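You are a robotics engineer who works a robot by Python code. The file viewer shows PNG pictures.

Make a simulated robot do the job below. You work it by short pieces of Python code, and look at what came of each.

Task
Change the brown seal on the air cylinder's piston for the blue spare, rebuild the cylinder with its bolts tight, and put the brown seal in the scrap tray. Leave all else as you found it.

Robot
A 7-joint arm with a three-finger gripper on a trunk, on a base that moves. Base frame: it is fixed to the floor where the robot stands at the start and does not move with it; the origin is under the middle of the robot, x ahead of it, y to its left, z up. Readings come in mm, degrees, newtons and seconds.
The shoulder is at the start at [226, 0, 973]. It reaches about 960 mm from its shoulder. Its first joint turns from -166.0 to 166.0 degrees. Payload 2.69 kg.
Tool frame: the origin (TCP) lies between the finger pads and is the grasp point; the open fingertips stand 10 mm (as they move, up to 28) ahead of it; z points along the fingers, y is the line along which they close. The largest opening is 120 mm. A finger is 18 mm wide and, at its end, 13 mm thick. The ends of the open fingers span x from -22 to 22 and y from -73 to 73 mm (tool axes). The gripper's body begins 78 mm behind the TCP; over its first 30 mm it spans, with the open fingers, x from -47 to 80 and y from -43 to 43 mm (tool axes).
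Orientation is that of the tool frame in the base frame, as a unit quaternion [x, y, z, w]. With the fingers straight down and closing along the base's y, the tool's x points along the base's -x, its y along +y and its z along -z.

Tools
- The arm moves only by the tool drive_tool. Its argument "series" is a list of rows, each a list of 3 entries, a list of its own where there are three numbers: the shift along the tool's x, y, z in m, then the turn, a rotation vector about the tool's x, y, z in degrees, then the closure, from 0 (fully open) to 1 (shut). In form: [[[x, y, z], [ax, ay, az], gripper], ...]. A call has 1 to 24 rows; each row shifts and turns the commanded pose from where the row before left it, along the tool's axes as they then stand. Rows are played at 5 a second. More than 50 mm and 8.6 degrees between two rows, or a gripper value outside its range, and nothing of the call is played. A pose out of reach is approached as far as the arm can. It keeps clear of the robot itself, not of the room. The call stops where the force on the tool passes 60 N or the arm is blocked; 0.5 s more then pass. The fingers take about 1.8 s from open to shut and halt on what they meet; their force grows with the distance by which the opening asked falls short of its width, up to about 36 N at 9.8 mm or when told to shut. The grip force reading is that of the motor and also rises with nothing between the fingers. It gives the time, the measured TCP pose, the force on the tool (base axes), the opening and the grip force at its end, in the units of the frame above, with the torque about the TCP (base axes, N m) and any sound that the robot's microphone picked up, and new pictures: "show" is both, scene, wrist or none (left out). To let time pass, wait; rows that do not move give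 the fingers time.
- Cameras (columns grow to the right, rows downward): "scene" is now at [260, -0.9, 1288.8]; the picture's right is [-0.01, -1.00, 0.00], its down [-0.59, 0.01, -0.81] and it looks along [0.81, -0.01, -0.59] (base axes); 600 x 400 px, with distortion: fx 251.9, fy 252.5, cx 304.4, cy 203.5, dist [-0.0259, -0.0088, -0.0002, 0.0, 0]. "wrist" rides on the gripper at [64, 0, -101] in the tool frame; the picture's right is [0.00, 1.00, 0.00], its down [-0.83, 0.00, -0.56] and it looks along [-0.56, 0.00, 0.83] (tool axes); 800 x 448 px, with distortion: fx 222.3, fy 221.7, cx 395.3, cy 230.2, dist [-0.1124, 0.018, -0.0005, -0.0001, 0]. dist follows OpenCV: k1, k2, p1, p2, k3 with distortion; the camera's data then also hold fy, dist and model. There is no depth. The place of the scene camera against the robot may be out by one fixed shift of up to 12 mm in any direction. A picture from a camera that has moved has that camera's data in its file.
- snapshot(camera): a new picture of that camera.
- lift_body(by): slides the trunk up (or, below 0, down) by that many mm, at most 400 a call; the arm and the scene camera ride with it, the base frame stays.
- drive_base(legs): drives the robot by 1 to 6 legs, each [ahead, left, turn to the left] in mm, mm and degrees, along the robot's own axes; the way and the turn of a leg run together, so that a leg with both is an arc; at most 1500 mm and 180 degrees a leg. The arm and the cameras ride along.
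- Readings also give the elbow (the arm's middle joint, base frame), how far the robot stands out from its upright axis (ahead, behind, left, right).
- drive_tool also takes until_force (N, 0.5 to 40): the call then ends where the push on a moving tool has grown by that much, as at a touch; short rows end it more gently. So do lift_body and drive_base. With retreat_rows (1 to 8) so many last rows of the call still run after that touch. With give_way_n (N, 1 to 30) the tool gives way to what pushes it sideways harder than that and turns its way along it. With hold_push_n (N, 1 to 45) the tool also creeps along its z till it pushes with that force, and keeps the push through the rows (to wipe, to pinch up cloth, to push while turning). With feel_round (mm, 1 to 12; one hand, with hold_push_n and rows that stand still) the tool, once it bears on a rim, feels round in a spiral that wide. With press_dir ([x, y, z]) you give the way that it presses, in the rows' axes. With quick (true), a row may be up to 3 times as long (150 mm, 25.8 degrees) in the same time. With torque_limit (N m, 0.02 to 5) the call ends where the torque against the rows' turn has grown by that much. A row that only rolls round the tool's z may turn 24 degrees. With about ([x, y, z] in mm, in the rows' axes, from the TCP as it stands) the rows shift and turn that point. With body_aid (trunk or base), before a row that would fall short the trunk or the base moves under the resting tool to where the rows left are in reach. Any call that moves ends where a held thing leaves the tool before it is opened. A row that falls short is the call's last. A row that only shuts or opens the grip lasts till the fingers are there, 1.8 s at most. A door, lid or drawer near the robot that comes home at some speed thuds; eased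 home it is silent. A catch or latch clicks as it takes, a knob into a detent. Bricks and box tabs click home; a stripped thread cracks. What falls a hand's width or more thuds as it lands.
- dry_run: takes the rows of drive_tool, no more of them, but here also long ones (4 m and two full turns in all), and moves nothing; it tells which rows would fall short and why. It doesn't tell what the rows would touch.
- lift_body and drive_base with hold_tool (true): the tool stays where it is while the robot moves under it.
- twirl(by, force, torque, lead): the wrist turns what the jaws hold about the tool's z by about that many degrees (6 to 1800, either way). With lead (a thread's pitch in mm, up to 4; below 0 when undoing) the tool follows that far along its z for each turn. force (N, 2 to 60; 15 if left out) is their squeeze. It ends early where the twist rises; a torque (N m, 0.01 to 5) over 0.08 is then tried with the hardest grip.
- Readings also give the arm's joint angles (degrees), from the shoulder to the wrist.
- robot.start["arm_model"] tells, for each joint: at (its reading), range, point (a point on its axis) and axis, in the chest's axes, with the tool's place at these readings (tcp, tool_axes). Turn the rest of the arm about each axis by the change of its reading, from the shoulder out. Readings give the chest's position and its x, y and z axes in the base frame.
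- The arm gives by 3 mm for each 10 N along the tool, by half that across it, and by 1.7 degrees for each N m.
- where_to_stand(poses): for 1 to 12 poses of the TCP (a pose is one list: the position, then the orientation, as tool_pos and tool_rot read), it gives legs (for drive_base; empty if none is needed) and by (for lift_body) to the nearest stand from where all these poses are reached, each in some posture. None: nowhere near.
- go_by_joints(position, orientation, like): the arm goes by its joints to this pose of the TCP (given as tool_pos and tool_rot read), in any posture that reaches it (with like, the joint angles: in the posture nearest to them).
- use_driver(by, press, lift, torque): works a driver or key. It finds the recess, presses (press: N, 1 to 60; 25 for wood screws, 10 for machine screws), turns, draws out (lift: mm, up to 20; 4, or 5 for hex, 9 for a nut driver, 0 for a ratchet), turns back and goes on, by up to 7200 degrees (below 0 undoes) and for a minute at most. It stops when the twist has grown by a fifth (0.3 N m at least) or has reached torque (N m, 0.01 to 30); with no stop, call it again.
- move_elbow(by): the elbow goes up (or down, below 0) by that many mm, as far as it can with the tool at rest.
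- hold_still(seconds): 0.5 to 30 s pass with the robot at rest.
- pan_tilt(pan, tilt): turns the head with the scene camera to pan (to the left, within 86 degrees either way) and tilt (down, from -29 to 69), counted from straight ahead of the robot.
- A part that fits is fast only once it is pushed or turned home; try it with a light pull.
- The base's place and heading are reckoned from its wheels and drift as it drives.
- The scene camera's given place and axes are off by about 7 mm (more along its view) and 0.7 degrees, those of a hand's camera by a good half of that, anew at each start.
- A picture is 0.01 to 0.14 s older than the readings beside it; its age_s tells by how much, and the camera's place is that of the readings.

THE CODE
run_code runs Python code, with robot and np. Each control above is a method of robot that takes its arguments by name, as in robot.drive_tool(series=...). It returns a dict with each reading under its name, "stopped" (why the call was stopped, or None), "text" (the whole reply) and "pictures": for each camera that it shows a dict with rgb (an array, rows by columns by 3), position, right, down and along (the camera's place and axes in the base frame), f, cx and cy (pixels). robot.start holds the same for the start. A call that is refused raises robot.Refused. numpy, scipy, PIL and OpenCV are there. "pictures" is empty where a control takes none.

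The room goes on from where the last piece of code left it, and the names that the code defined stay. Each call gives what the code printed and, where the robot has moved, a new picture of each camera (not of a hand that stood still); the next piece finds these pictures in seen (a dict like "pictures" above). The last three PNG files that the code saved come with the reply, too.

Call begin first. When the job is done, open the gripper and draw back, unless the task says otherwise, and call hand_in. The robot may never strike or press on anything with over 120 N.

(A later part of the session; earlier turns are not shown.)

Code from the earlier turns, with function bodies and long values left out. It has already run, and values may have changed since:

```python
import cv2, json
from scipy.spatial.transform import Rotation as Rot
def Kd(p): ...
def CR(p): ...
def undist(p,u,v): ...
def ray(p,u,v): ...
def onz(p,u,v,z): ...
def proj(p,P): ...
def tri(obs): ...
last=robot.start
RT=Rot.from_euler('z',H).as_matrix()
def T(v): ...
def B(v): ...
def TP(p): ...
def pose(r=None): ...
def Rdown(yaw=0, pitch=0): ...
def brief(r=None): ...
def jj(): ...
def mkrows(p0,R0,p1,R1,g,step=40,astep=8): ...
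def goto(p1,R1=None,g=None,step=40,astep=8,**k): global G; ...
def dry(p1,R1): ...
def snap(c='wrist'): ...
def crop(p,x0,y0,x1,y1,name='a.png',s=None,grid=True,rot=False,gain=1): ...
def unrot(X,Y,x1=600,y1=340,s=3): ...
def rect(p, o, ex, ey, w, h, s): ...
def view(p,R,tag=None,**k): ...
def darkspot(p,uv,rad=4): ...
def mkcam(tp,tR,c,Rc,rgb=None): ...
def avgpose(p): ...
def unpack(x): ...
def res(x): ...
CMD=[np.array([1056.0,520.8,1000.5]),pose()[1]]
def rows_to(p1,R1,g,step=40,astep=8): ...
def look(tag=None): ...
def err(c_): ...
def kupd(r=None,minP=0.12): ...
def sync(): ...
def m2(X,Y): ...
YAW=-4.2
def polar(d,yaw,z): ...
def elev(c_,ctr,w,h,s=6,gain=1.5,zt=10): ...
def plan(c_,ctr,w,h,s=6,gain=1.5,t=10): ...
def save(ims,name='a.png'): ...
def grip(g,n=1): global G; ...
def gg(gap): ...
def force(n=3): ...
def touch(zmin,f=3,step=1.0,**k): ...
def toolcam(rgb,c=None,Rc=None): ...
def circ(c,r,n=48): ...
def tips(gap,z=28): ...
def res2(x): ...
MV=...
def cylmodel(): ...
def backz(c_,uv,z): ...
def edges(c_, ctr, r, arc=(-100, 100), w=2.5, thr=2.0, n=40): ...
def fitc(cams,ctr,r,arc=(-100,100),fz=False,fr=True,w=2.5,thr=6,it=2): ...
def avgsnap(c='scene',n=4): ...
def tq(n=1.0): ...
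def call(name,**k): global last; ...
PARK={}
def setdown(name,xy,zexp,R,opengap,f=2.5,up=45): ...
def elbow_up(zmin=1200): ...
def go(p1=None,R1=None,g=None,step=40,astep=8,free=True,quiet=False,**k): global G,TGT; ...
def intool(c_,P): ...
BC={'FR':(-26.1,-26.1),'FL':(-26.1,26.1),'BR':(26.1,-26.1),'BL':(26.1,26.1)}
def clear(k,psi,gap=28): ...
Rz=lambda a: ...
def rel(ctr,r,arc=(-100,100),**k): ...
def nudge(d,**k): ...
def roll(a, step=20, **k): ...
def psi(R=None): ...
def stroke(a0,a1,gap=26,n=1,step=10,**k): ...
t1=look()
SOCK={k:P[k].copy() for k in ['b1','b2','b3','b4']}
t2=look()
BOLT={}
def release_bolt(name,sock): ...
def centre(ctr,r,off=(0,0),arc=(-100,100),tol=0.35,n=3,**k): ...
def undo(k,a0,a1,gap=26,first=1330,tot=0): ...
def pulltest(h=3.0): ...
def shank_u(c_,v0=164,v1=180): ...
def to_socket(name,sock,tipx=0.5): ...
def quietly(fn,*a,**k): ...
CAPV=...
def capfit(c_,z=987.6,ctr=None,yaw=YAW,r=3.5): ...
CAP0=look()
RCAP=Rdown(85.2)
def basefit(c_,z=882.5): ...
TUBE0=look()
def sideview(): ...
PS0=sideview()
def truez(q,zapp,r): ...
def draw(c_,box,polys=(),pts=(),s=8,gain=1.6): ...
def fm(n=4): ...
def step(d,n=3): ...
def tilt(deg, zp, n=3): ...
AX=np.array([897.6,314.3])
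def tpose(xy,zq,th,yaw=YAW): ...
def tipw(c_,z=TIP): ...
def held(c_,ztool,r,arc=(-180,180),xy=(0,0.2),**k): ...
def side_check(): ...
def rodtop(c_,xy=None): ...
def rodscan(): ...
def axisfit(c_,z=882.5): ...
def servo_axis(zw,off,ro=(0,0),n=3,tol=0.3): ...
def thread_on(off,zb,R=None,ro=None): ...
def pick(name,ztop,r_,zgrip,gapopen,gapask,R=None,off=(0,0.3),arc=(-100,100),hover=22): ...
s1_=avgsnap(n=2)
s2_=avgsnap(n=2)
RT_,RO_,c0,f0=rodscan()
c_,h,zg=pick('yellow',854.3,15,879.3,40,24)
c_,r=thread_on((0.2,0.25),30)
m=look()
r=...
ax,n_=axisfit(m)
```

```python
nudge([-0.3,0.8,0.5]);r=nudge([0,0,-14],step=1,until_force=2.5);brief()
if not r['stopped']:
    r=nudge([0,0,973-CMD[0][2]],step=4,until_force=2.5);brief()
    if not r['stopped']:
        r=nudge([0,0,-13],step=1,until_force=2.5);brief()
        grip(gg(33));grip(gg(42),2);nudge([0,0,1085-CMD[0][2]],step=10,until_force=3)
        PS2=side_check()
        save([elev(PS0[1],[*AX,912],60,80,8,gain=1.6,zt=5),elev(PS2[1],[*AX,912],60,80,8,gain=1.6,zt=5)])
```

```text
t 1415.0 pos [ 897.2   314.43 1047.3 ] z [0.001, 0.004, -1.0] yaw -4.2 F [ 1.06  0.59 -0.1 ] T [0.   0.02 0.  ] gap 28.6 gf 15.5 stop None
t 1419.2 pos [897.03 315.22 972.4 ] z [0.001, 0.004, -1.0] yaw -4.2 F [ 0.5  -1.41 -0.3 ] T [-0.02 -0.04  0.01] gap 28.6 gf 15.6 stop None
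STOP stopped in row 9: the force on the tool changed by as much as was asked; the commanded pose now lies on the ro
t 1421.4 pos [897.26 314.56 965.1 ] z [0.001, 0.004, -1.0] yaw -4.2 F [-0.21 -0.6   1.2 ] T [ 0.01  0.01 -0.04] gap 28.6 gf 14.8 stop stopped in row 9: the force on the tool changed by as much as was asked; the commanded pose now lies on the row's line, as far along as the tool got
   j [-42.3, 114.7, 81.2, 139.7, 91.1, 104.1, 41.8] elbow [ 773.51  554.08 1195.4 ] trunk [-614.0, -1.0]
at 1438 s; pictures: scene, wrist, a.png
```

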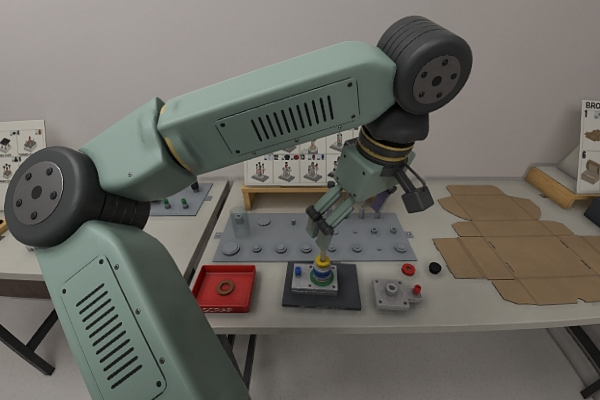

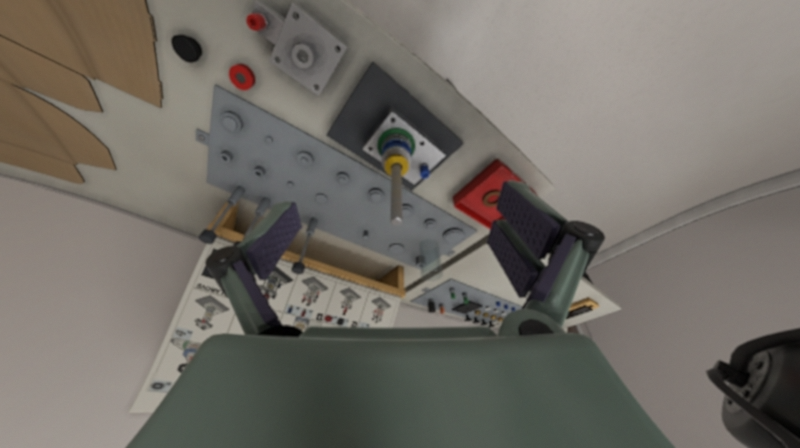

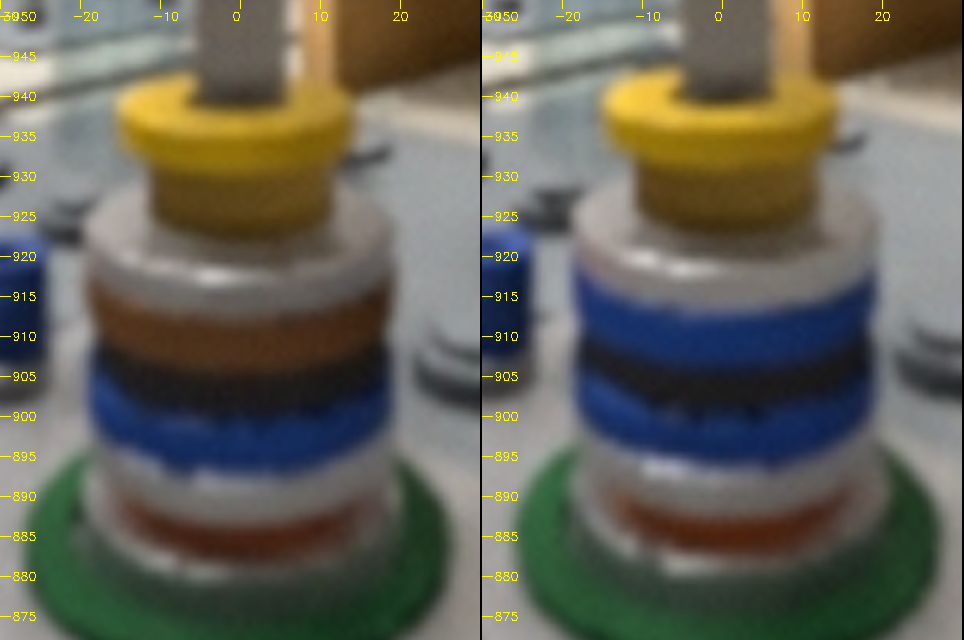

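```python
def planshift(ref,cur,ctr,w,h,s=2):
    A=[cv2.cvtColor(rect(q,ctr,[1,0,0],[0,1,0],w,h,s),cv2.COLOR_RGB2GRAY).astype(np.float32) for q in (ref,cur)]
    A=[cv2.GaussianBlur(a_,(0,0),1)-cv2.GaussianBlur(a_,(0,0),10) for a_ in A]
    wm=np.eye(2,3,dtype=np.float32);cc,wm=cv2.findTransformECC(A[0],A[1],wm,cv2.MOTION_TRANSLATION)
    return wm[:,2]/s,cc
d=PARK['tube'];ref=d['open']
go([*AX,1090],Rdown(YAW),g=gg(64));go([1073,530,1080]);go([*ref['tp'][:2],1000],step=25);go(ref['tp'],step=6,until_force=2.5)
for i in range(3):
    c_=look();sh,cc=planshift(ref,c_,[1012,520,860],56,130)
    e=ref['tp'][:2]-(c_['tp'][:2]-sh);print(sh,cc,'move',e,c_['tp'][2]-ref['tp'][2])
    if np.linalg.norm(e)<0.4:break
    nudge(e)
grip(gg(51));grip(gg(38),2);brief();print(tq());zt=pose()[0][2];g0=look()
nudge([0,0,20],step=3,until_force=3);go([1020,440,1140]);h=look()
save([draw(q,(330,115,465,290),s=4,gain=1.7) for q in [d['held'],g0,h]])
```

```text
[ 0.68 -0.28] 0.9589126301112931 move [ 1.38 -1.48] -0.47425597635731265
[ 0.66 -0.64] 0.9846137929673549 move [-0.05 -0.02] 0.2567692714618488
t 1448.8 pos [1073.51  529.84  947.3 ] z [-0.002, -0.002, -1.0] yaw -4.2 F [ 0.07 -0.5  -0.6 ] T [-0.01 -0.   -0.01] gap 47.3 gf 30.5 stop None
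([0.07, -0.19, -0.2], [-0.025, -0.019, 0.04])
at 1454 s; pictures: scene, wrist, a.png
```

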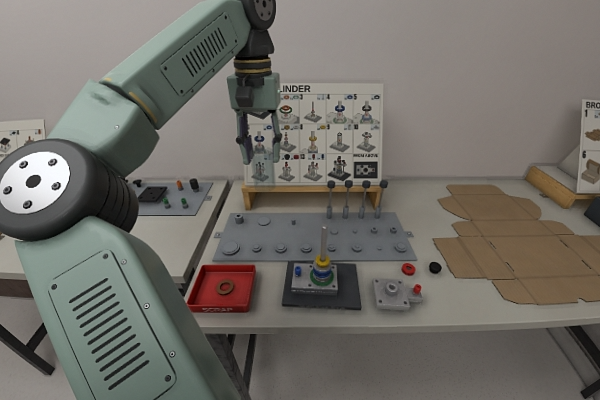

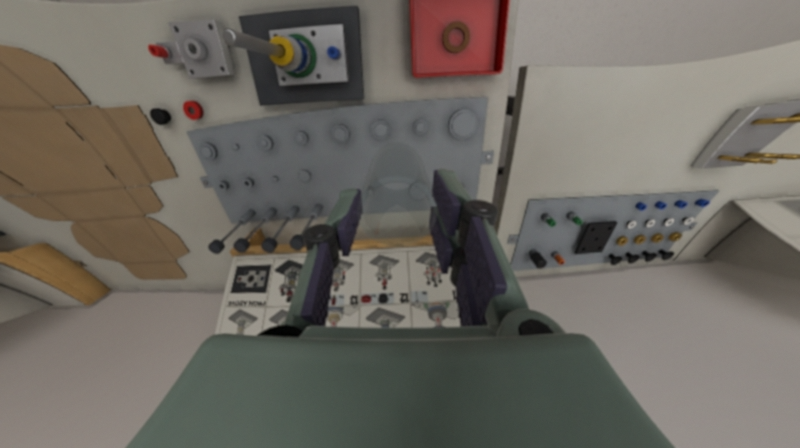

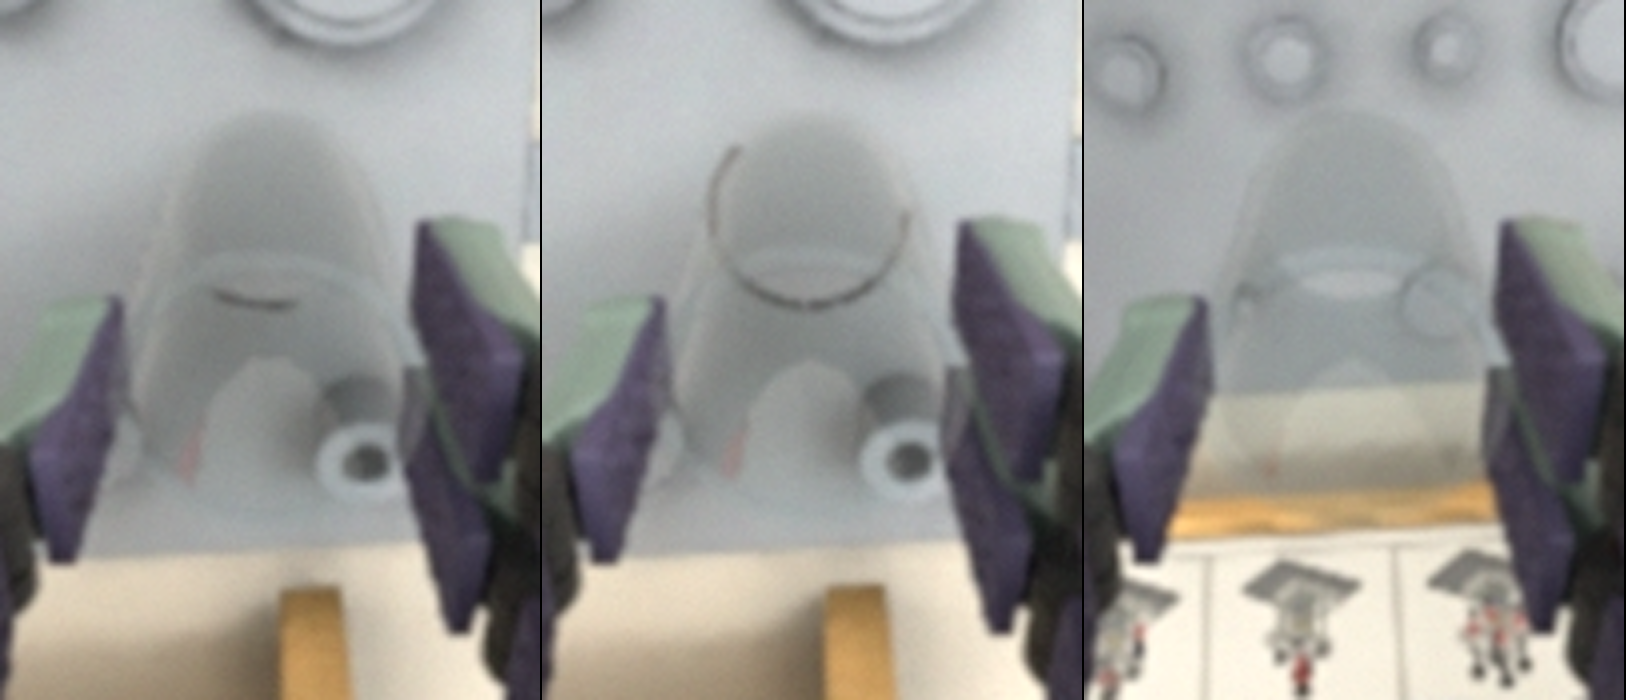

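```python
go([*AX,1142]);go([*AX,1045],step=6,until_force=2.5);c_=servo_axis(950,(0.45,0.05),n=2)
r=nudge([0,0,1025-CMD[0][2]],step=3,until_force=2.5);c_=servo_axis(925,(0.45,0.05),n=2)
r=nudge([0,0,990-CMD[0][2]],step=1.5,until_force=2.5);brief()
if not r['stopped']:
    c_=servo_axis(890,(0.45,0.05),n=2)
    r=nudge([0,0,-18],step=1,until_force=3);brief();print(tq())
b=look();print(b['tp'],TUBE0['tp'])
save([draw(q,(330,115,465,290),s=4,gain=1.5) for q in [TUBE0,b]]+[draw(avgsnap(n=2),(290,215,355,300),s=8,gain=1.7)])
```

```text
axis [897.84 313.76] 1 tool [-0.57 -0.84 95.7 ]
  axis [898.81 312.94] 2 tool [ 0.65 -0.13 94.82]
  axis [897.78 313.37] 2 tool [ 0.4  -0.06 99.31]
t 1468.8 pos [898.45 313.91 988.9 ] z [-0.002, -0.002, -1.0] yaw -4.2 F [ 0.72  0.36 -0.4 ] T [-0.04 -0.01 -0.02] gap 47.3 gf 30.4 stop None
  axis [898.81 313.89] 2 tool [ 0.07 -0.43 98.62]
  axis [898.81 313.86] 2 tool [ 0.07 -0.48 98.62]
STOP stopped in row 11: the force on the tool changed by as much as was asked; the commanded pose now lies on the r
t 1473.2 pos [899.71 312.45 981.8 ] z [-0.002, -0.0, -1.0] yaw -4.2 F [ 1.08 -0.04 -0.9 ] T [ 0.03  0.02 -0.01] gap 47.3 gf 30.3 stop stopped in row 11: the force on the tool changed by as much as was asked; the commanded pose now lies on the row's line, as far along as the tool got
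([0.17, -0.47, 0.0], [0.019, -0.025, 0.02])
[899.79 313.17 980.81] [897.68 314.59 979.78]
at 1475 s; pictures: scene, wrist, a.png
```

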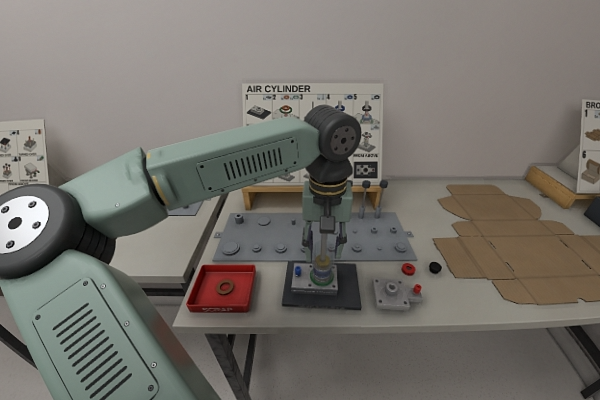

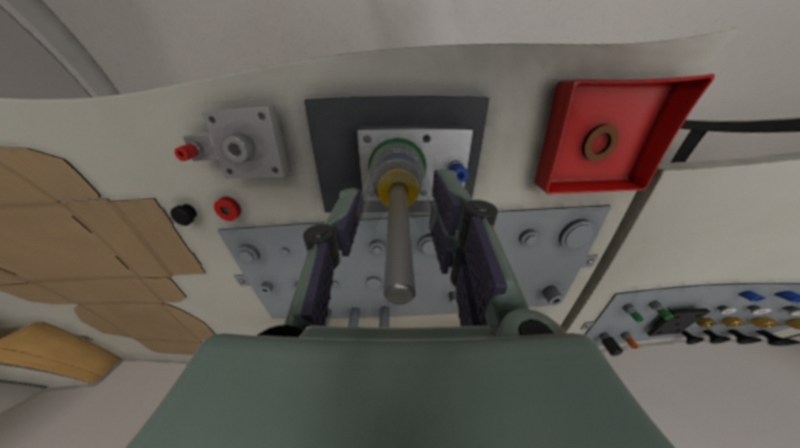

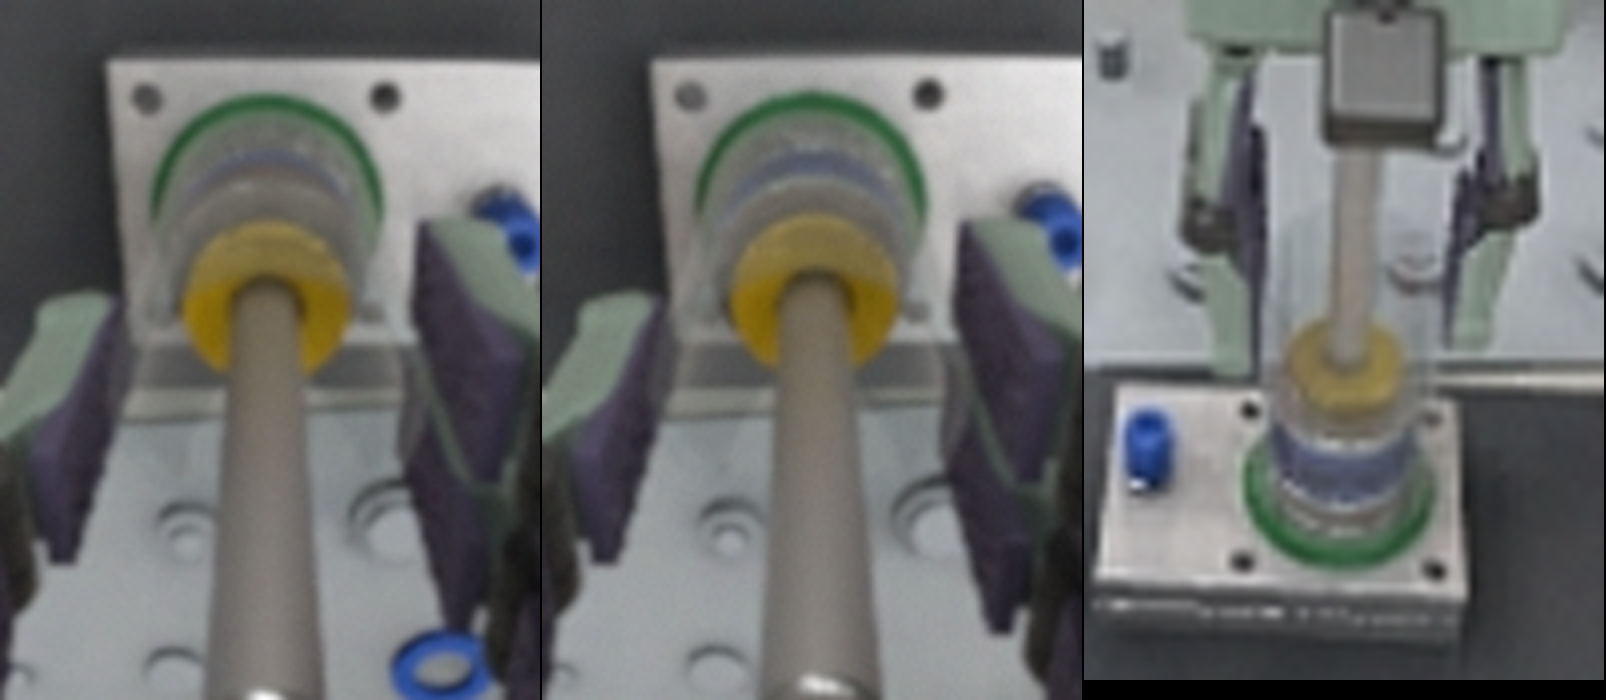

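```python
for i in range(3): print(step([0,0,-0.9]))
step([0,0,2.2]);grip(gg(51));grip(gg(64),2);sync();nudge([0,0,1085-CMD[0][2]],step=10,until_force=3)
RT_,RO_,c0,f0=rodscan();print(RT_,RO_)
cxy=np.array([865.3,166.]);zc=871.3
go([*AX,1090],RCAP,g=gg(82));go([*cxy,1088]);go([*cxy,950]);elbow_up(1190);go([*cxy,915],step=20)
def capservo(n=2):
    for i in range(n):
        c_=look();f=capfit(c_,z=zc,ctr=cxy,yaw=-4.9);print(f);e=f['tool'][:2]-[0.2,0]
        if np.linalg.norm(e)>0.3 and np.linalg.norm(e)<4: nudge((CMD[1]@np.r_[e,0])[:2])
        if 0.3<abs(f['rel']+90)<3: roll(f['rel']+90)
capservo();nudge([0,0,883.6-CMD[0][2]],step=4,until_force=2.5);capservo(1)
grip(gg(72));grip(1.0);brief();nudge([0,0,15],step=3,until_force=6);print(tq());h=look();CAPH=capfit(h,z=h['tp'][2]-12.1,ctr=cxy,yaw=-4.9);print(CAPH)
```

```text
(array([-0.16, -0.16, -0.3 ]), array([ 0.03,  0.01, -0.01]), array([899.8 , 312.48, 981.8 ]))
(array([0.37, 0.45, 3.3 ]), array([-0.02,  0.05, -0.01]), array([899.8 , 312.48, 981.8 ]))
(array([0.47, 0.17, 4.9 ]), array([ 0.02,  0.07, -0.01]), array([899.8 , 312.48, 981.8 ]))
rod (array([ 897.01,  314.01, 1033.  ]), 6.04, 0.14, 38) base [898.08 313.66] 3
rod (array([ 897.31,  314.49, 1033.  ]), 5.78, 0.12, 40) base [897.67 313.71] 3
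[897.16 314.25] [-0.72  0.56]
{'c': array([865.61, 165.82]), 'yaw': np.float64(-4.91), 'rel': np.float64(-90.19), 'scale': np.float64(0.987), 'n': 4, 'tool': array([ 2.53,  0.49, 42.63])}
{'c': array([866.69, 166.62]), 'yaw': np.float64(-4.98), 'rel': np.float64(-90.27), 'scale': np.float64(0.988), 'n': 4, 'tool': array([ 0.47,  0.59, 42.93])}
{'c': array([865.68, 165.18]), 'yaw': np.float64(-4.83), 'rel': np.float64(-90.14), 'scale': np.float64(0.991), 'n': 4, 'tool': array([-1.15, -0.28, 12.94])}
t 1500.5 pos [866.03 165.8  884.1 ] z [0.006, 0.001, -1.0] yaw 85.2 F [ 0.27 -0.75  0.2 ] T [-0.02  0.    0.  ] gap 67.9 gf 35.9 stop None
([0.02, -0.95, -2.5], [0.053, 0.029, -0.01])
{'c': array([865.52, 165.83]), 'yaw': np.float64(-4.85), 'rel': np.float64(-90.12), 'scale': np.float64(0.983), 'n': 4, 'tool': array([ 0.81, -0.04, 12.1 ])}
at 1503 s; pictures: scene, wrist
```

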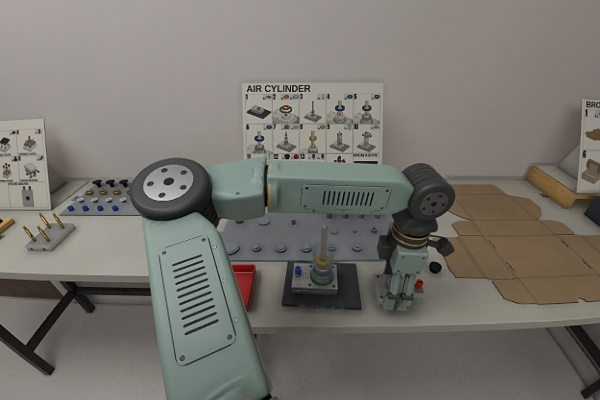

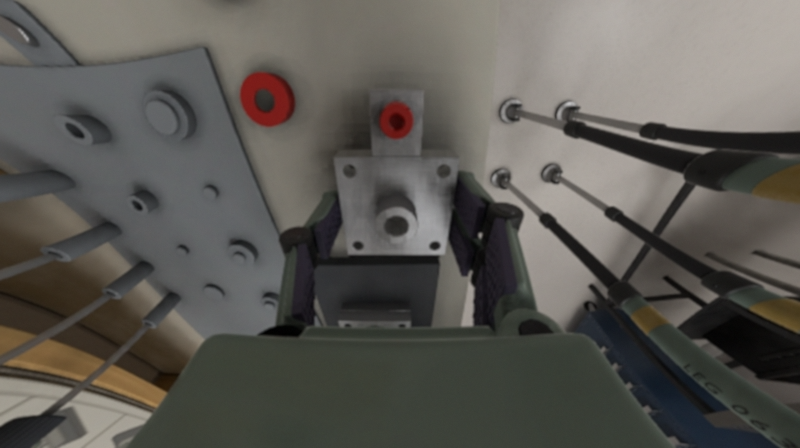

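```python
RCAP2=Rdown(85.85)
go([*cxy,1092],RCAP2);go([*AX,1092]);go([*AX,1080],step=4,until_force=2.5)
def capover(ref,axref,zw,ro,n=3):
    for i in range(n):
        c_=look();sh,cc=planshift(ref,c_,[1045,260,858],110,190)
        t=intool(c_,[*(np.array(axref)+sh+np.array(ro)),zw]);e=t[:2]-[0.35,0];print('  ',sh,round(cc,3),t)
        if np.linalg.norm(e)<0.35 or np.linalg.norm(e)>4:break
        nudge((CMD[1]@np.r_[e,0])[:2])
    return c_
c_=capover(CAPV[0],[897.31,314.8],1034,RO_)
r=nudge([0,0,-25],step=1,until_force=2.5);brief();m=look()
save([draw(q,(340,140,455,270),s=5,gain=1.4) for q in [c_,m]]+[draw(avgsnap(n=2),(290,185,365,300),s=5.5,gain=1.7)])
```

```text
[-0.83  0.18] 0.802 [-0.49  2.95 45.73]
   [-1.03  0.45] 0.802 [ 0.31  0.63 45.73]
   [-0.53  0.22] 0.801 [ 0.12 -0.79 46.87]
t 1515.9 pos [ 894.41  316.62 1054.2 ] z [0.003, 0.0, -1.0] yaw 85.8 F [ 0.44  0.26 -2.2 ] T [ 0.05 -0.01  0.05] gap 67.9 gf 35.6 stop None
at 1516 s; pictures: scene, wrist, a.png
```

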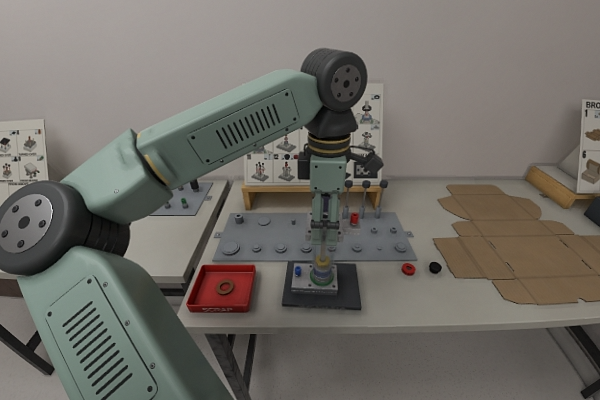

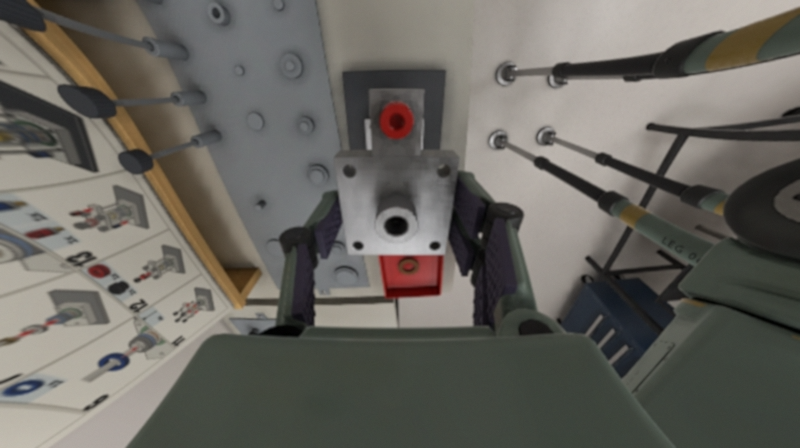

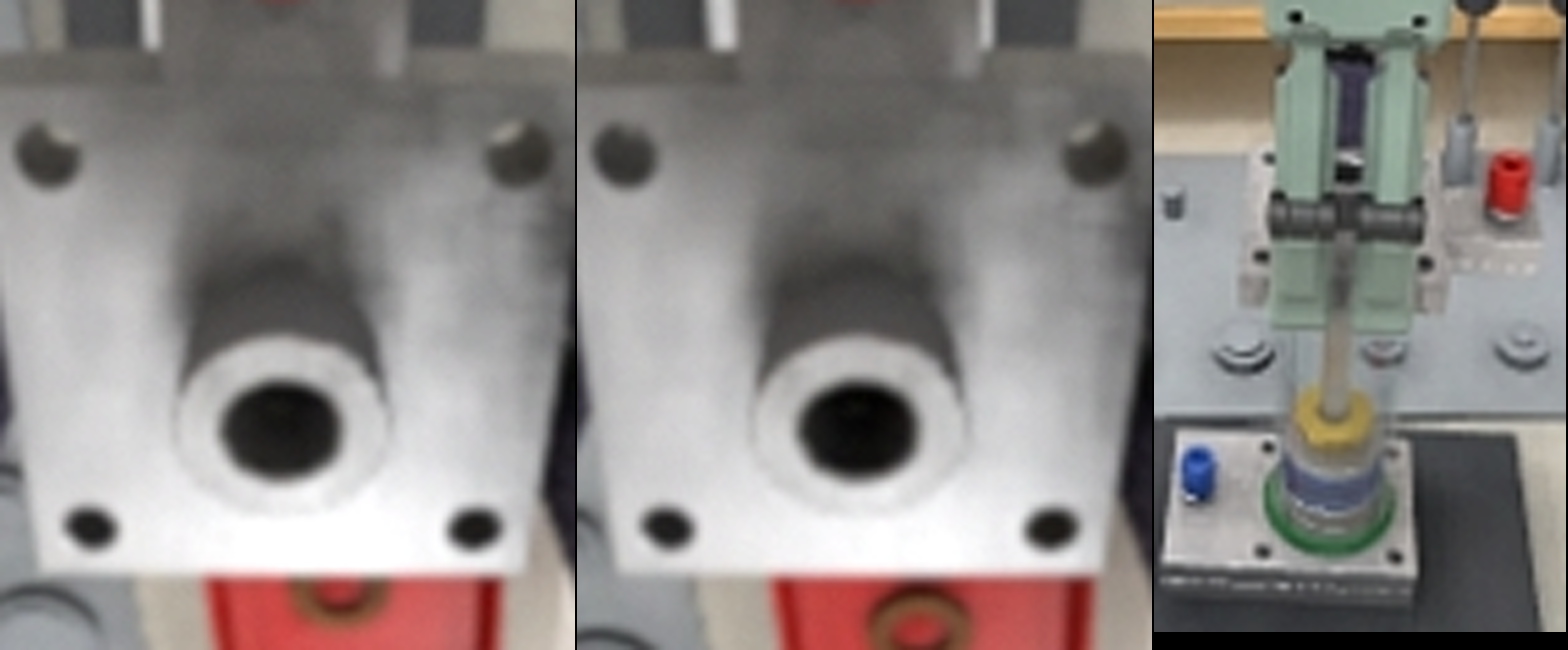

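```python
nudge([1.8,-0.8]);r=nudge([0,0,1010-CMD[0][2]],step=2.5,until_force=3);brief()
def capreg(c_):
    sh,cc=planshift(CAP0,c_,[893,240,858.5],130,36)
    tr=intool(CAP0,[*AX,965]);t=intool(c_,[*(AX+sh),965]);print('  ',sh,round(cc,3),'now',t,'ref',tr);return (t-tr)[:2]
for i in range(2):
    c_=look();e=capreg(c_)
    if np.linalg.norm(e)<0.35 or np.linalg.norm(e)>4:break
    nudge((CMD[1]@np.r_[e,0])[:2])
c_=look();e=capreg(c_);print(tq())
save([draw(q,(325,55,470,190),s=5,gain=1.5) for q in [CAP0,c_]])
```

```text
t 1520.9 pos [ 898.48  315.31 1009.6 ] z [0.003, 0.0, -1.0] yaw 85.8 F [-0.11 -0.89 -1.8 ] T [ 0.02 -0.06  0.01] gap 67.9 gf 35.0 stop None
   [ 0.88 -0.23] 0.965 now [ 1.63 -0.25 44.58] ref [ 0.58 -0.35 34.69]
   [ 0.97 -0.36] 0.953 now [ 1.2  -0.07 45.03] ref [ 0.58 -0.35 34.69]
   [ 0.91 -0.51] 0.92 now [ 0.64 -0.69 44.89] ref [ 0.58 -0.35 34.69]
([0.51, -0.24, -2.8], [0.025, 0.019, 0.01])
at 1524 s; pictures: scene, wrist, a.png
```

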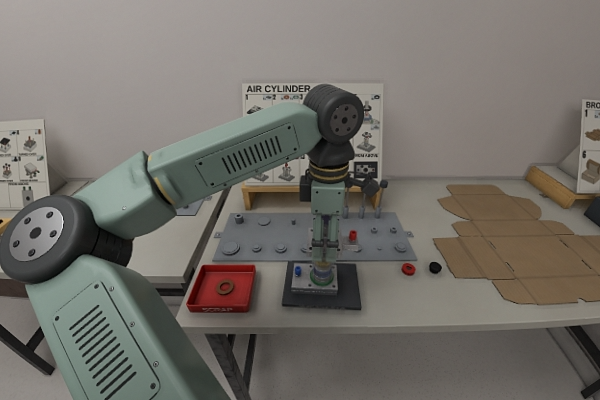

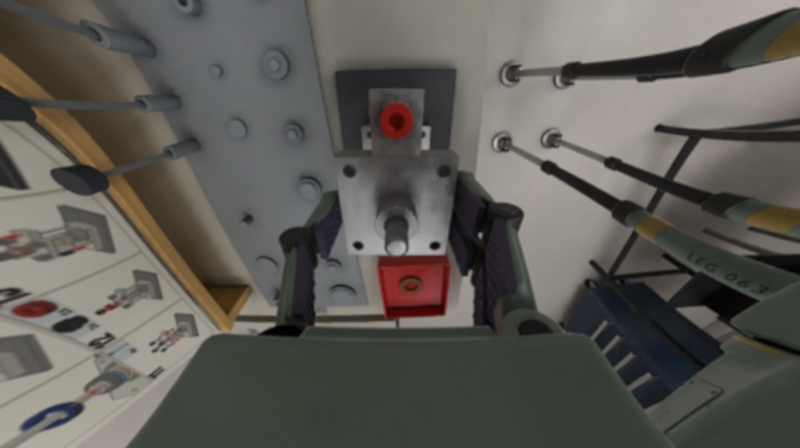

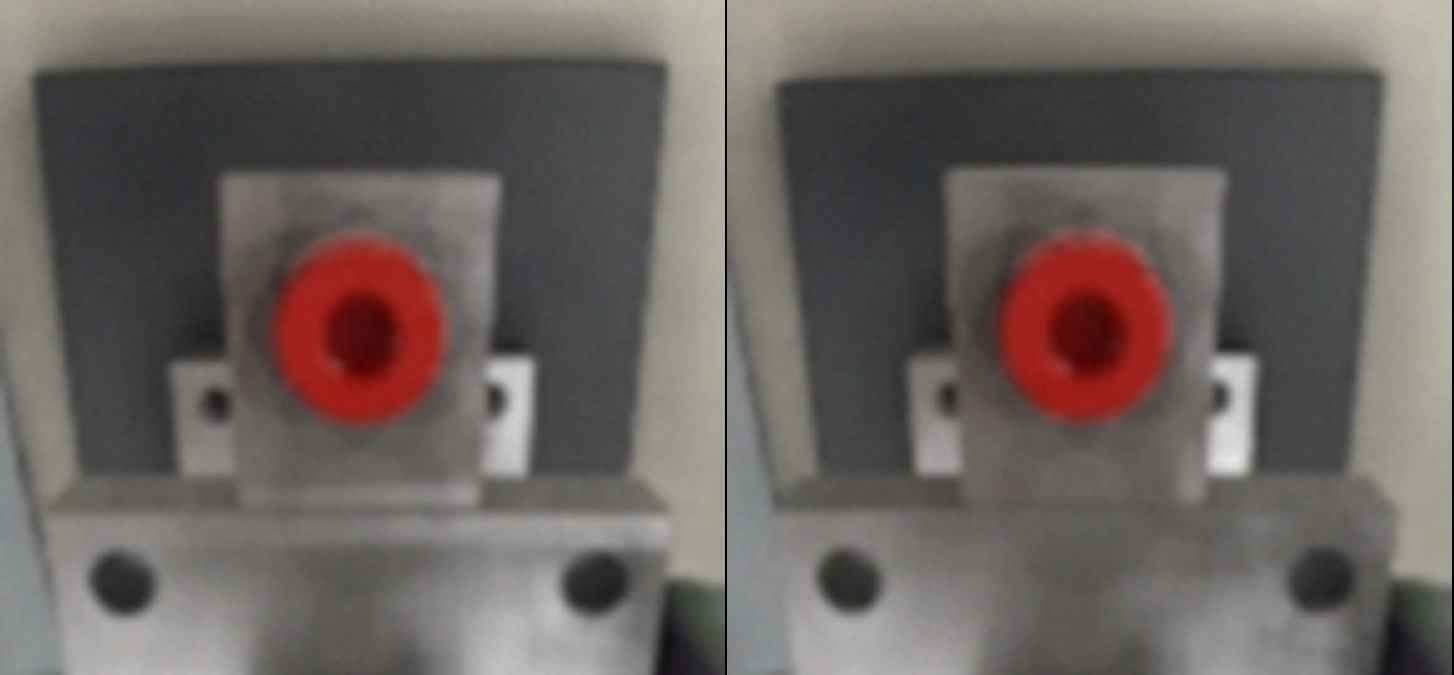

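```python
r=nudge([0,0,-16],step=1,until_force=4);brief();print(tq());c_=look();print(c_['tp'],CAP0['tp'])
for i in range(4): print(step([0,0,-0.9]))
print(step([0,0,3.2]))
grip(gg(71));grip(gg(82),2);sync();nudge([0,0,1085-CMD[0][2]],step=10,until_force=3)
def capbase(c_):
    f=capfit(c_,z=986.5);pts={}
    for k in ['FR','BR']:
        o=Rz(-4.1)@np.array(BC[k]);g=fitc(c_,[*(np.array([898,314.2])+o),882.5],2.9,arc=(-180,180),w=2.2,thr=6);pts[k]=g[0][:2];print(k,g)
    d=pts['BR']-pts['FR'];print('cap',f['c'],f['yaw'],f['scale'],'base yaw',np.degrees(np.arctan2(d[1],d[0])),'base centre',(pts['BR']+pts['FR'])/2+Rz(-4.1)@[0,26])
go([*AX,1070],RCAP2);a=look();capbase(a);go([AX[0],AX[1]-30,1062]);b=look();capbase(b)
save([plan(q,[AX[0],AX[1]-15,986.5],130,100,5,gain=1.2) for q in [a,b]])
```

```text
STOP stopped in row 13: the force on the tool changed by as much as was asked; the commanded pose now lies on the r
t 1527.3 pos [ 897.94  314.16 1001.3 ] z [0.003, 0.0, -1.0] yaw 85.8 F [-0.22  0.03 -3.1 ] T [0.03 0.01 0.  ] gap 67.9 gf 35.5 stop stopped in row 13: the force on the tool changed by as much as was asked; the commanded pose now lies on the row's line, as far along as the tool got
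([0.37, 0.45, -2.6], [0.009, 0.003, -0.01])
[ 898.33  314.44 1001.37] [897.23 314.86 999.69]
(array([ 0.09,  0.35, -2.3 ]), array([ 0.01, -0.03,  0.02]), array([ 897.94,  314.16, 1001.3 ]))
(array([1.19, 0.53, 3.  ]), array([ 0.04, -0.14,  0.  ]), array([ 897.71,  314.18, 1001.2 ]))
(array([1.12, 1.03, 4.4 ]), array([ 0.08, -0.12, -0.03]), array([ 897.81,  313.9 , 1001.2 ]))
(array([1.4 , 1.45, 7.3 ]), array([ 0.05, -0.1 ,  0.02]), array([ 897.69,  313.96, 1001.1 ]))
(array([-0.3 ,  0.85,  0.6 ]), array([ 0.06, -0.05,  0.02]), array([ 897.85,  313.81, 1001.3 ]))
FR (array([871.26, 290.39, 882.5 ]), 2.57, 0.15, 40)
BR (array([922.93, 287.35, 882.5 ]), 2.54, 0.11, 40)
cap [898.07 314.35] -4.33 0.997 base yaw -3.3635211119388315 base centre [898.95 314.81]
FR (array([871.54, 289.66, 882.5 ]), 2.84, 0.19, 40)
BR (array([923.47, 285.85, 882.5 ]), 2.68, 0.11, 40)
cap [898.31 313.53] -4.38 0.997 base yaw -4.195941700576603 base centre [899.36 313.69]
at 1541 s; pictures: scene, wrist, a.png
```

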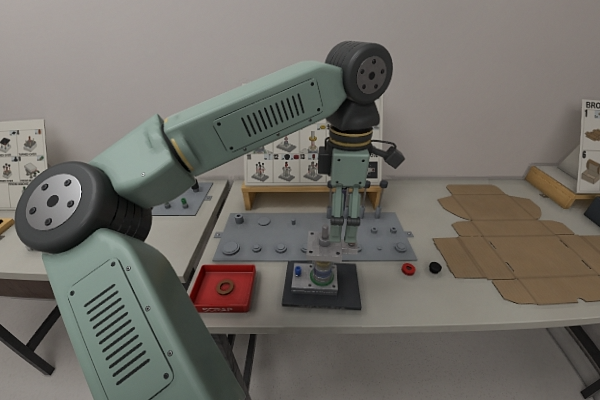

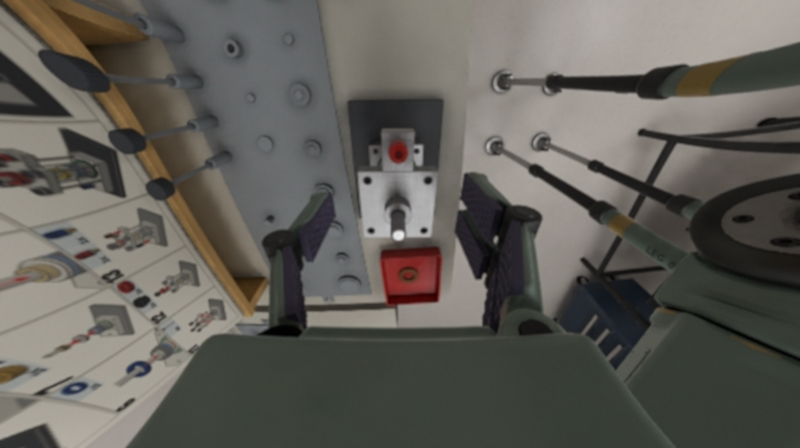

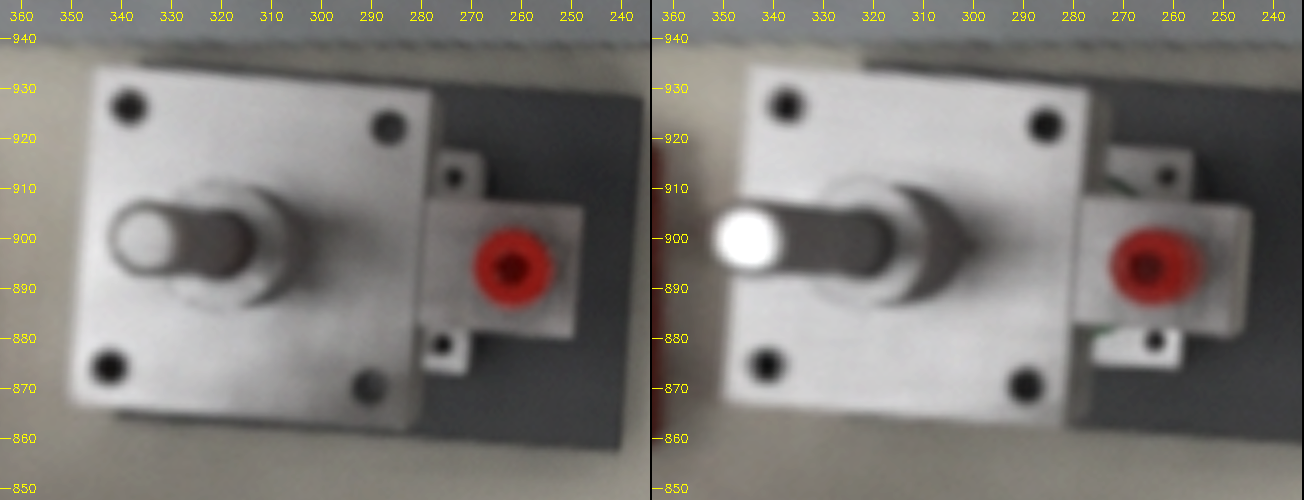

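```python
HZ=981.5
def get_bolt(sock):
    S_=SOCK[sock]
    go([1060,S_[1],1075],Rdown(0),g=gg(32));go([1120,S_[1],1030]);go([S_[0],S_[1],1022]);hs=[]
    c_=look();f=fitc(c_,[*S_[:2],HZ],10.6,arc=(-100,100),w=4.5,it=3,fr=False);hs.append(f[0])
    go([*f[0][:2],1014],step=5,until_force=2.5);c_=look();f=fitc(c_,f[0],10.6,arc=(-100,100));hs.append(f[0])
    hd=np.mean(hs,0);ax=hd-S_;ax/=np.linalg.norm(ax);print('head',hs,f[1:],'lean deg',np.degrees(ax[:2]))
    if np.linalg.norm(ax[:2])>0.05: print('too much lean');return None
    R=Rot.from_rotvec(np.cross([0,0,1],ax)).as_matrix()@Rdown(0)
    r=go(hd+ax*17,R,step=4,until_force=2.5)
    c_,f,t=centre(hd,10.6,off=(0,0.3),n=2,arc=(-80,80))
    grip(gg(25));grip(1.0);F,M=fm(3);print('grip',last['finger_gap'],F,M);zg=pose()[0][2]
    r=nudge(ax*44,step=3,until_force=5);brief()
    if r['stopped']: return None
    go([1125,S_[1],1046],Rdown(0));go([1070,S_[1]+20,1075]);go([1000,430,1120]);go([885,500,1100],Rdown(0));t_=look()
    return t_,zg
def tipfind(t_):
    im=t_['rgb'].astype(float);red=im[...,0]-0.5*(im[...,1]+im[...,2]);bg=np.median(red[145:165,384:390]);w=np.clip(1-red[140:166,388:405]/bg,0,1)
    prof=w.sum(1);full=np.median(prof[18:24]);v=140+np.interp(0.5*full,np.maximum.accumulate(prof[:20]),np.arange(20))
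    ww=np.maximum(w[int(v)-140+1:int(v)-140+7].mean(0)-0.15,0);u=388+(ww*np.arange(17)).sum()/ww.sum()
    return u,v
print('ref tip',tipfind(t1))
go([960,280,1085],Rdown(20))
out=get_bolt('b4')
if out:
    t_,zg=out;print(tipfind(t_),zg);save([draw(q,(372,135,422,225),s=7,gain=1.5) for q in [t1,t_]])
```

```text
ref tip (np.float64(396.02421639404184), np.float64(153.17069892473117))
head [array([1145.45,  276.86,  981.5 ]), array([1145.9,  276.8,  981.5])] (10.5, 0.07, 40) lean deg [-0.04  0.66]
  centre (array([1145.28,  276.59,  981.5 ]), 10.6, 0.07, 40) tool [ 0.02 -0.58 17.26]
  centre (array([1145.55,  276.06,  981.5 ]), 10.55, 0.08, 40) tool [-0.16  0.42 17.33]
grip 21.2 [-1.06 -0.91  0.2 ] [ 0.   -0.01  0.  ]
t 1555.9 pos [1144.77  278.29 1042.9 ] z [0.0, -0.014, -1.0] yaw -0.2 F [-0.19  0.25 -0.8 ] T [0.   0.02 0.02] gap 21.2 gf 35.7 stop None
  >> heard: thud
STOP stopped in row 2: the held thing left the tool; the commanded pose is now the measured one
code102:21: RuntimeWarning: invalid value encountered in scalar divide
  ww=np.maximum(w[int(v)-140+1:int(v)-140+7].mean(0)-0.15,0);u=388+(ww*np.arange(17)).sum()/ww.sum()
(np.float64(nan), np.float64(140.0)) 999.1
at 1561 s; pictures: scene, wrist, a.png
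```

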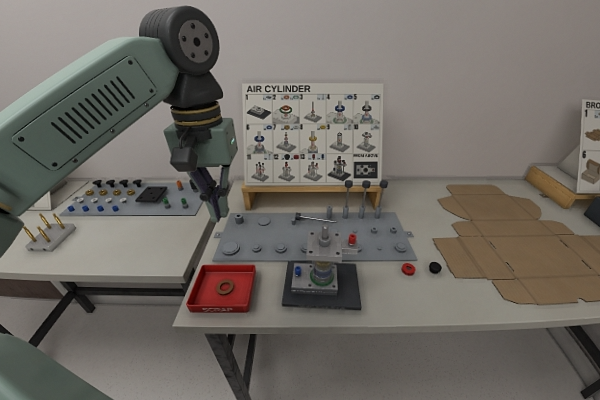

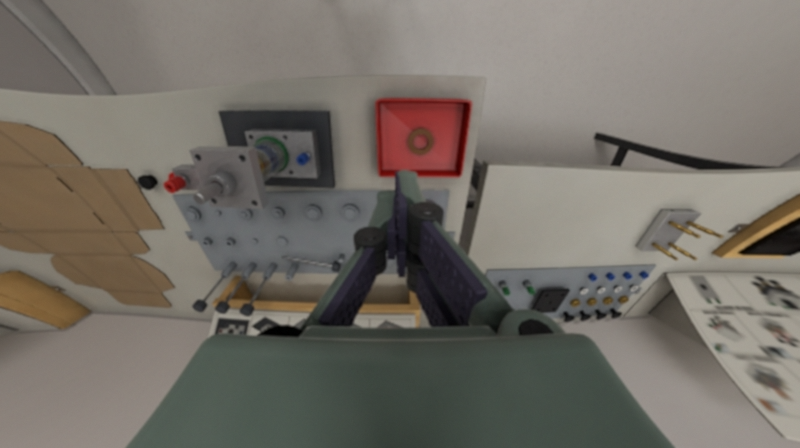

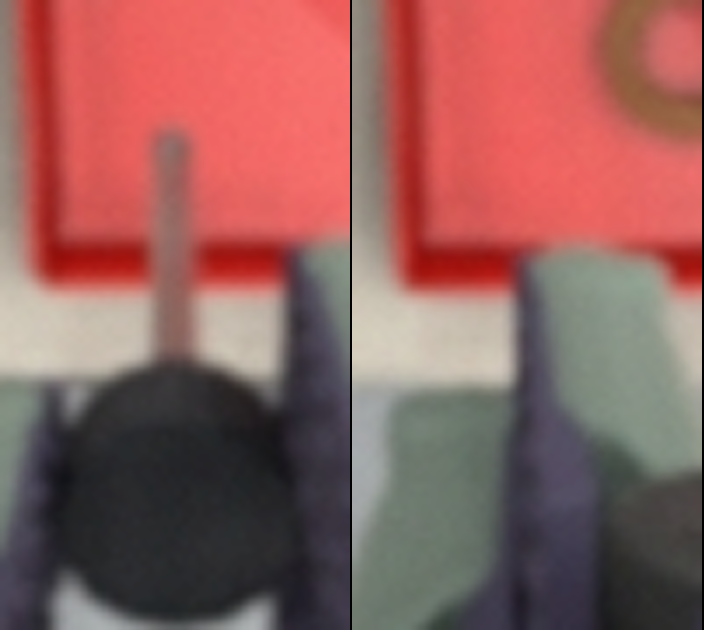

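```python
go([1000,400,1080],Rdown(0),g=gg(60));go([1090,330,985],Rdown(0));a=look();go([1100,345,950],step=15,until_force=3);b=look();go([1070,390,950],step=15,until_force=3);c_=look()
LV=[a,b,c_]
save([plan(q,[1120,325,860],200,110,4.2,gain=1.7) for q in [a,b]]);save([draw(avgsnap(n=2),(280,170,400,250),s=8,gain=1.5)],'b.png')
```

```text
at 1570 s; pictures: scene, wrist, a.png, b.png
```

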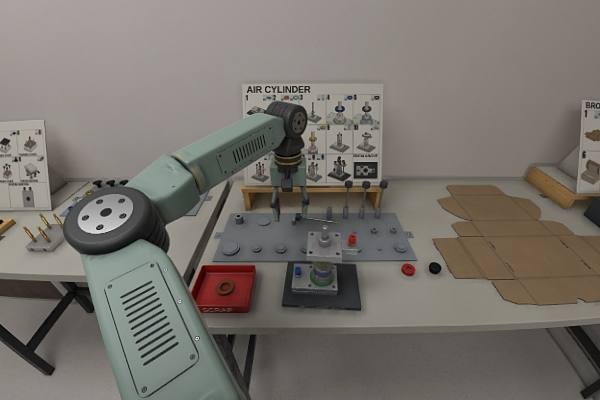

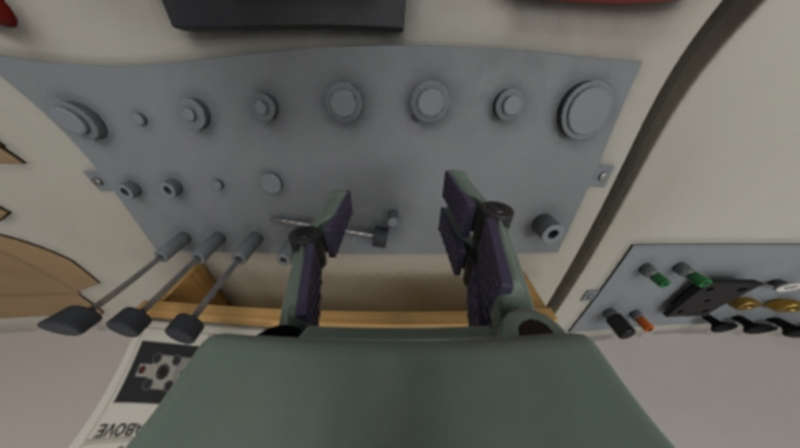

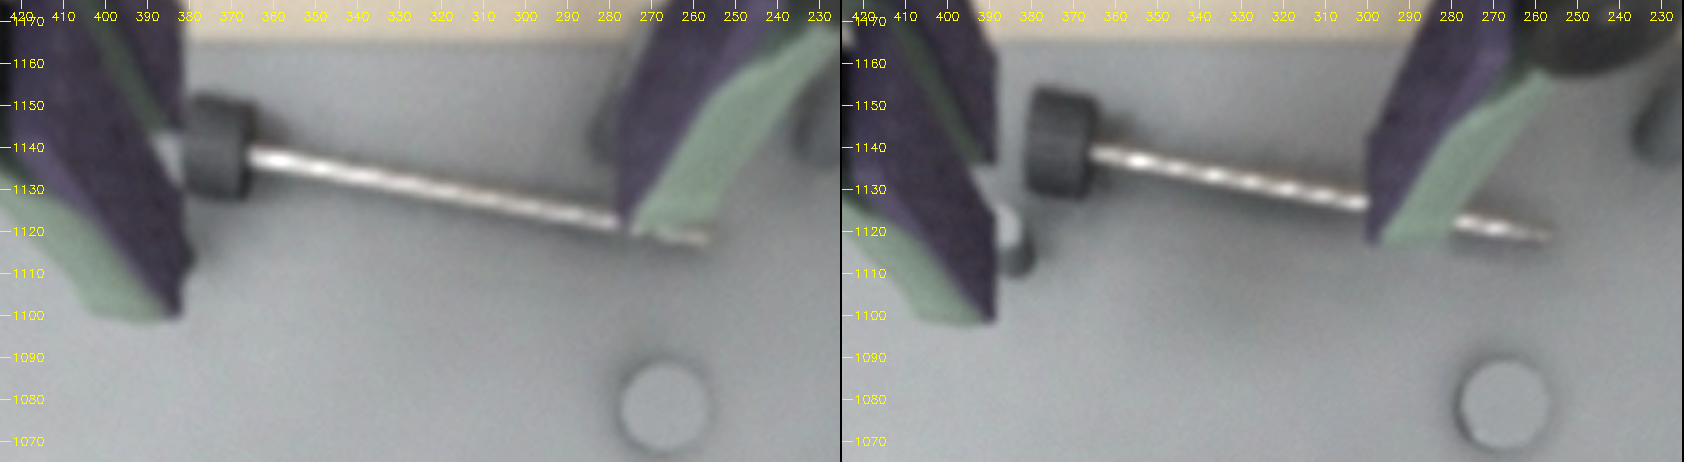

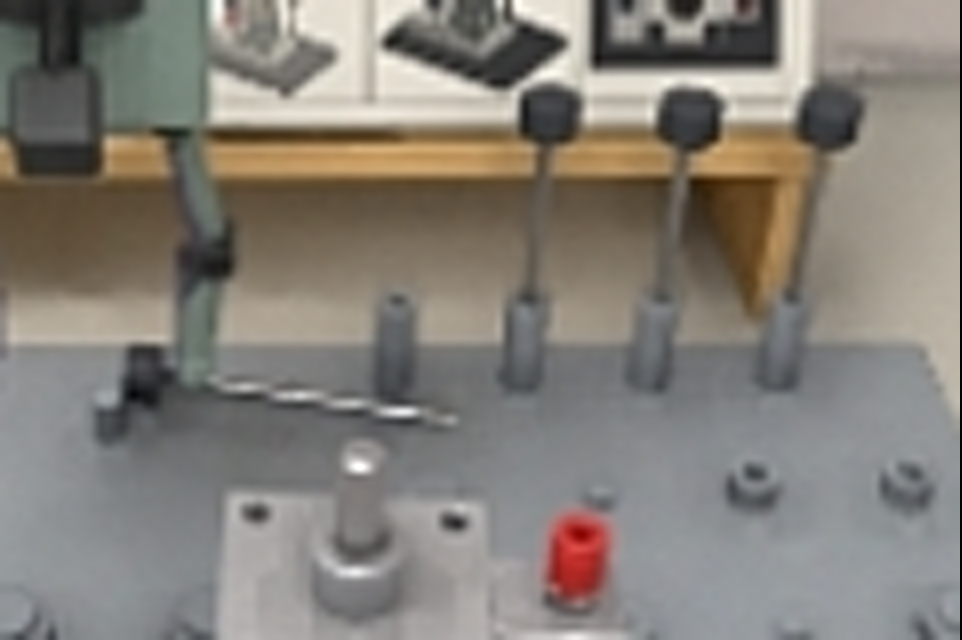

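```python
def colprof(c_,y):
    # rows of wood along the picture column that looks at this y
    u=int(proj(c_,[1190,y,940])[0][0]);im=c_['rgb'][250:335,u-2:u+3].astype(float).mean(1);w=(im[:,0]-im[:,2]);br=im.sum(1)
    return u,w,br
obs2=[]
for q in [LV[0],LV[1],LV[2],BOLT['FL']['held'],BOLT['FL']['above']]:
    u=397;im=q['rgb'][150:330,u-15:u+16].astype(float).mean(1);w=im[:,0]-im[:,2]
save([draw(LV[0],(350,190,450,335),[np.array([[1190,250,z],[1190,420,z]]) for z in (925,945)],s=4,gain=1.7),draw(LV[2],(350,190,450,335),[np.array([[1190,250,z],[1190,480,z]]) for z in (925,945)],s=4,gain=1.7),draw(MV[12],(350,190,450,335),[np.array([[1190,250,z],[1190,480,z]]) for z in (925,945)],s=4,gain=1.7),draw(t2,(300,140,400,285),[np.array([[1190,100,z],[1190,480,z]]) for z in (925,945)],s=4,gain=1.7)])
def pl(i,X,Y): # pixel of the plan picture -> ray observation
    q=LV[i];P_=np.array([1120+55-Y/4.2,325+100-(X-842*i)/4.2,860]);return (q,*proj(q,P_)[0])
print('under head',tri([pl(0,252,154),pl(1,1097,149)]),'tip',tri([pl(0,711,239),pl(1,1552,236)]))
for i,(X,Y) in enumerate([(252,154),(1097,149)]): q,u,v=pl(i,X,Y);print(onz(q,u,v,863.5))
for i,(X,Y) in enumerate([(711,239),(1552,236)]): q,u,v=pl(i,X,Y);print(onz(q,u,v,855.5))
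RF=Rdown(115,-85.8);print(RF)
pf=np.array([1145.7,275.8,941])-22*RF[:,2]
def q4(R): return Rot.from_matrix(RT@R).as_quat().tolist()
print(robot.where_to_stand(poses=[B(pf).tolist()+q4(RF),B(pf+[0,0,60]).tolist()+q4(RF),B([1132,338,884]).tolist()+q4(Rdown(260))])['text'])
```

```text
under head (array([1128.74,  362.27,  879.48]), [0.2, 0.2]) tip (array([1119.13,  255.21,  858.41]), [0.35, 0.35])
[1136.58  364.49  863.5 ]
[1137.62  363.95  863.5 ]
[1119.96  254.22  855.5 ]
[1120.78  253.89  855.5 ]
[[ 0.03 -0.91  0.42]
 [-0.07 -0.42 -0.9 ]
 [ 1.    0.   -0.07]]
legs: [[75.0, 0.0, 0.0]]
by: 0.0
at 1570 s; pictures: scene, wrist, a.png
```

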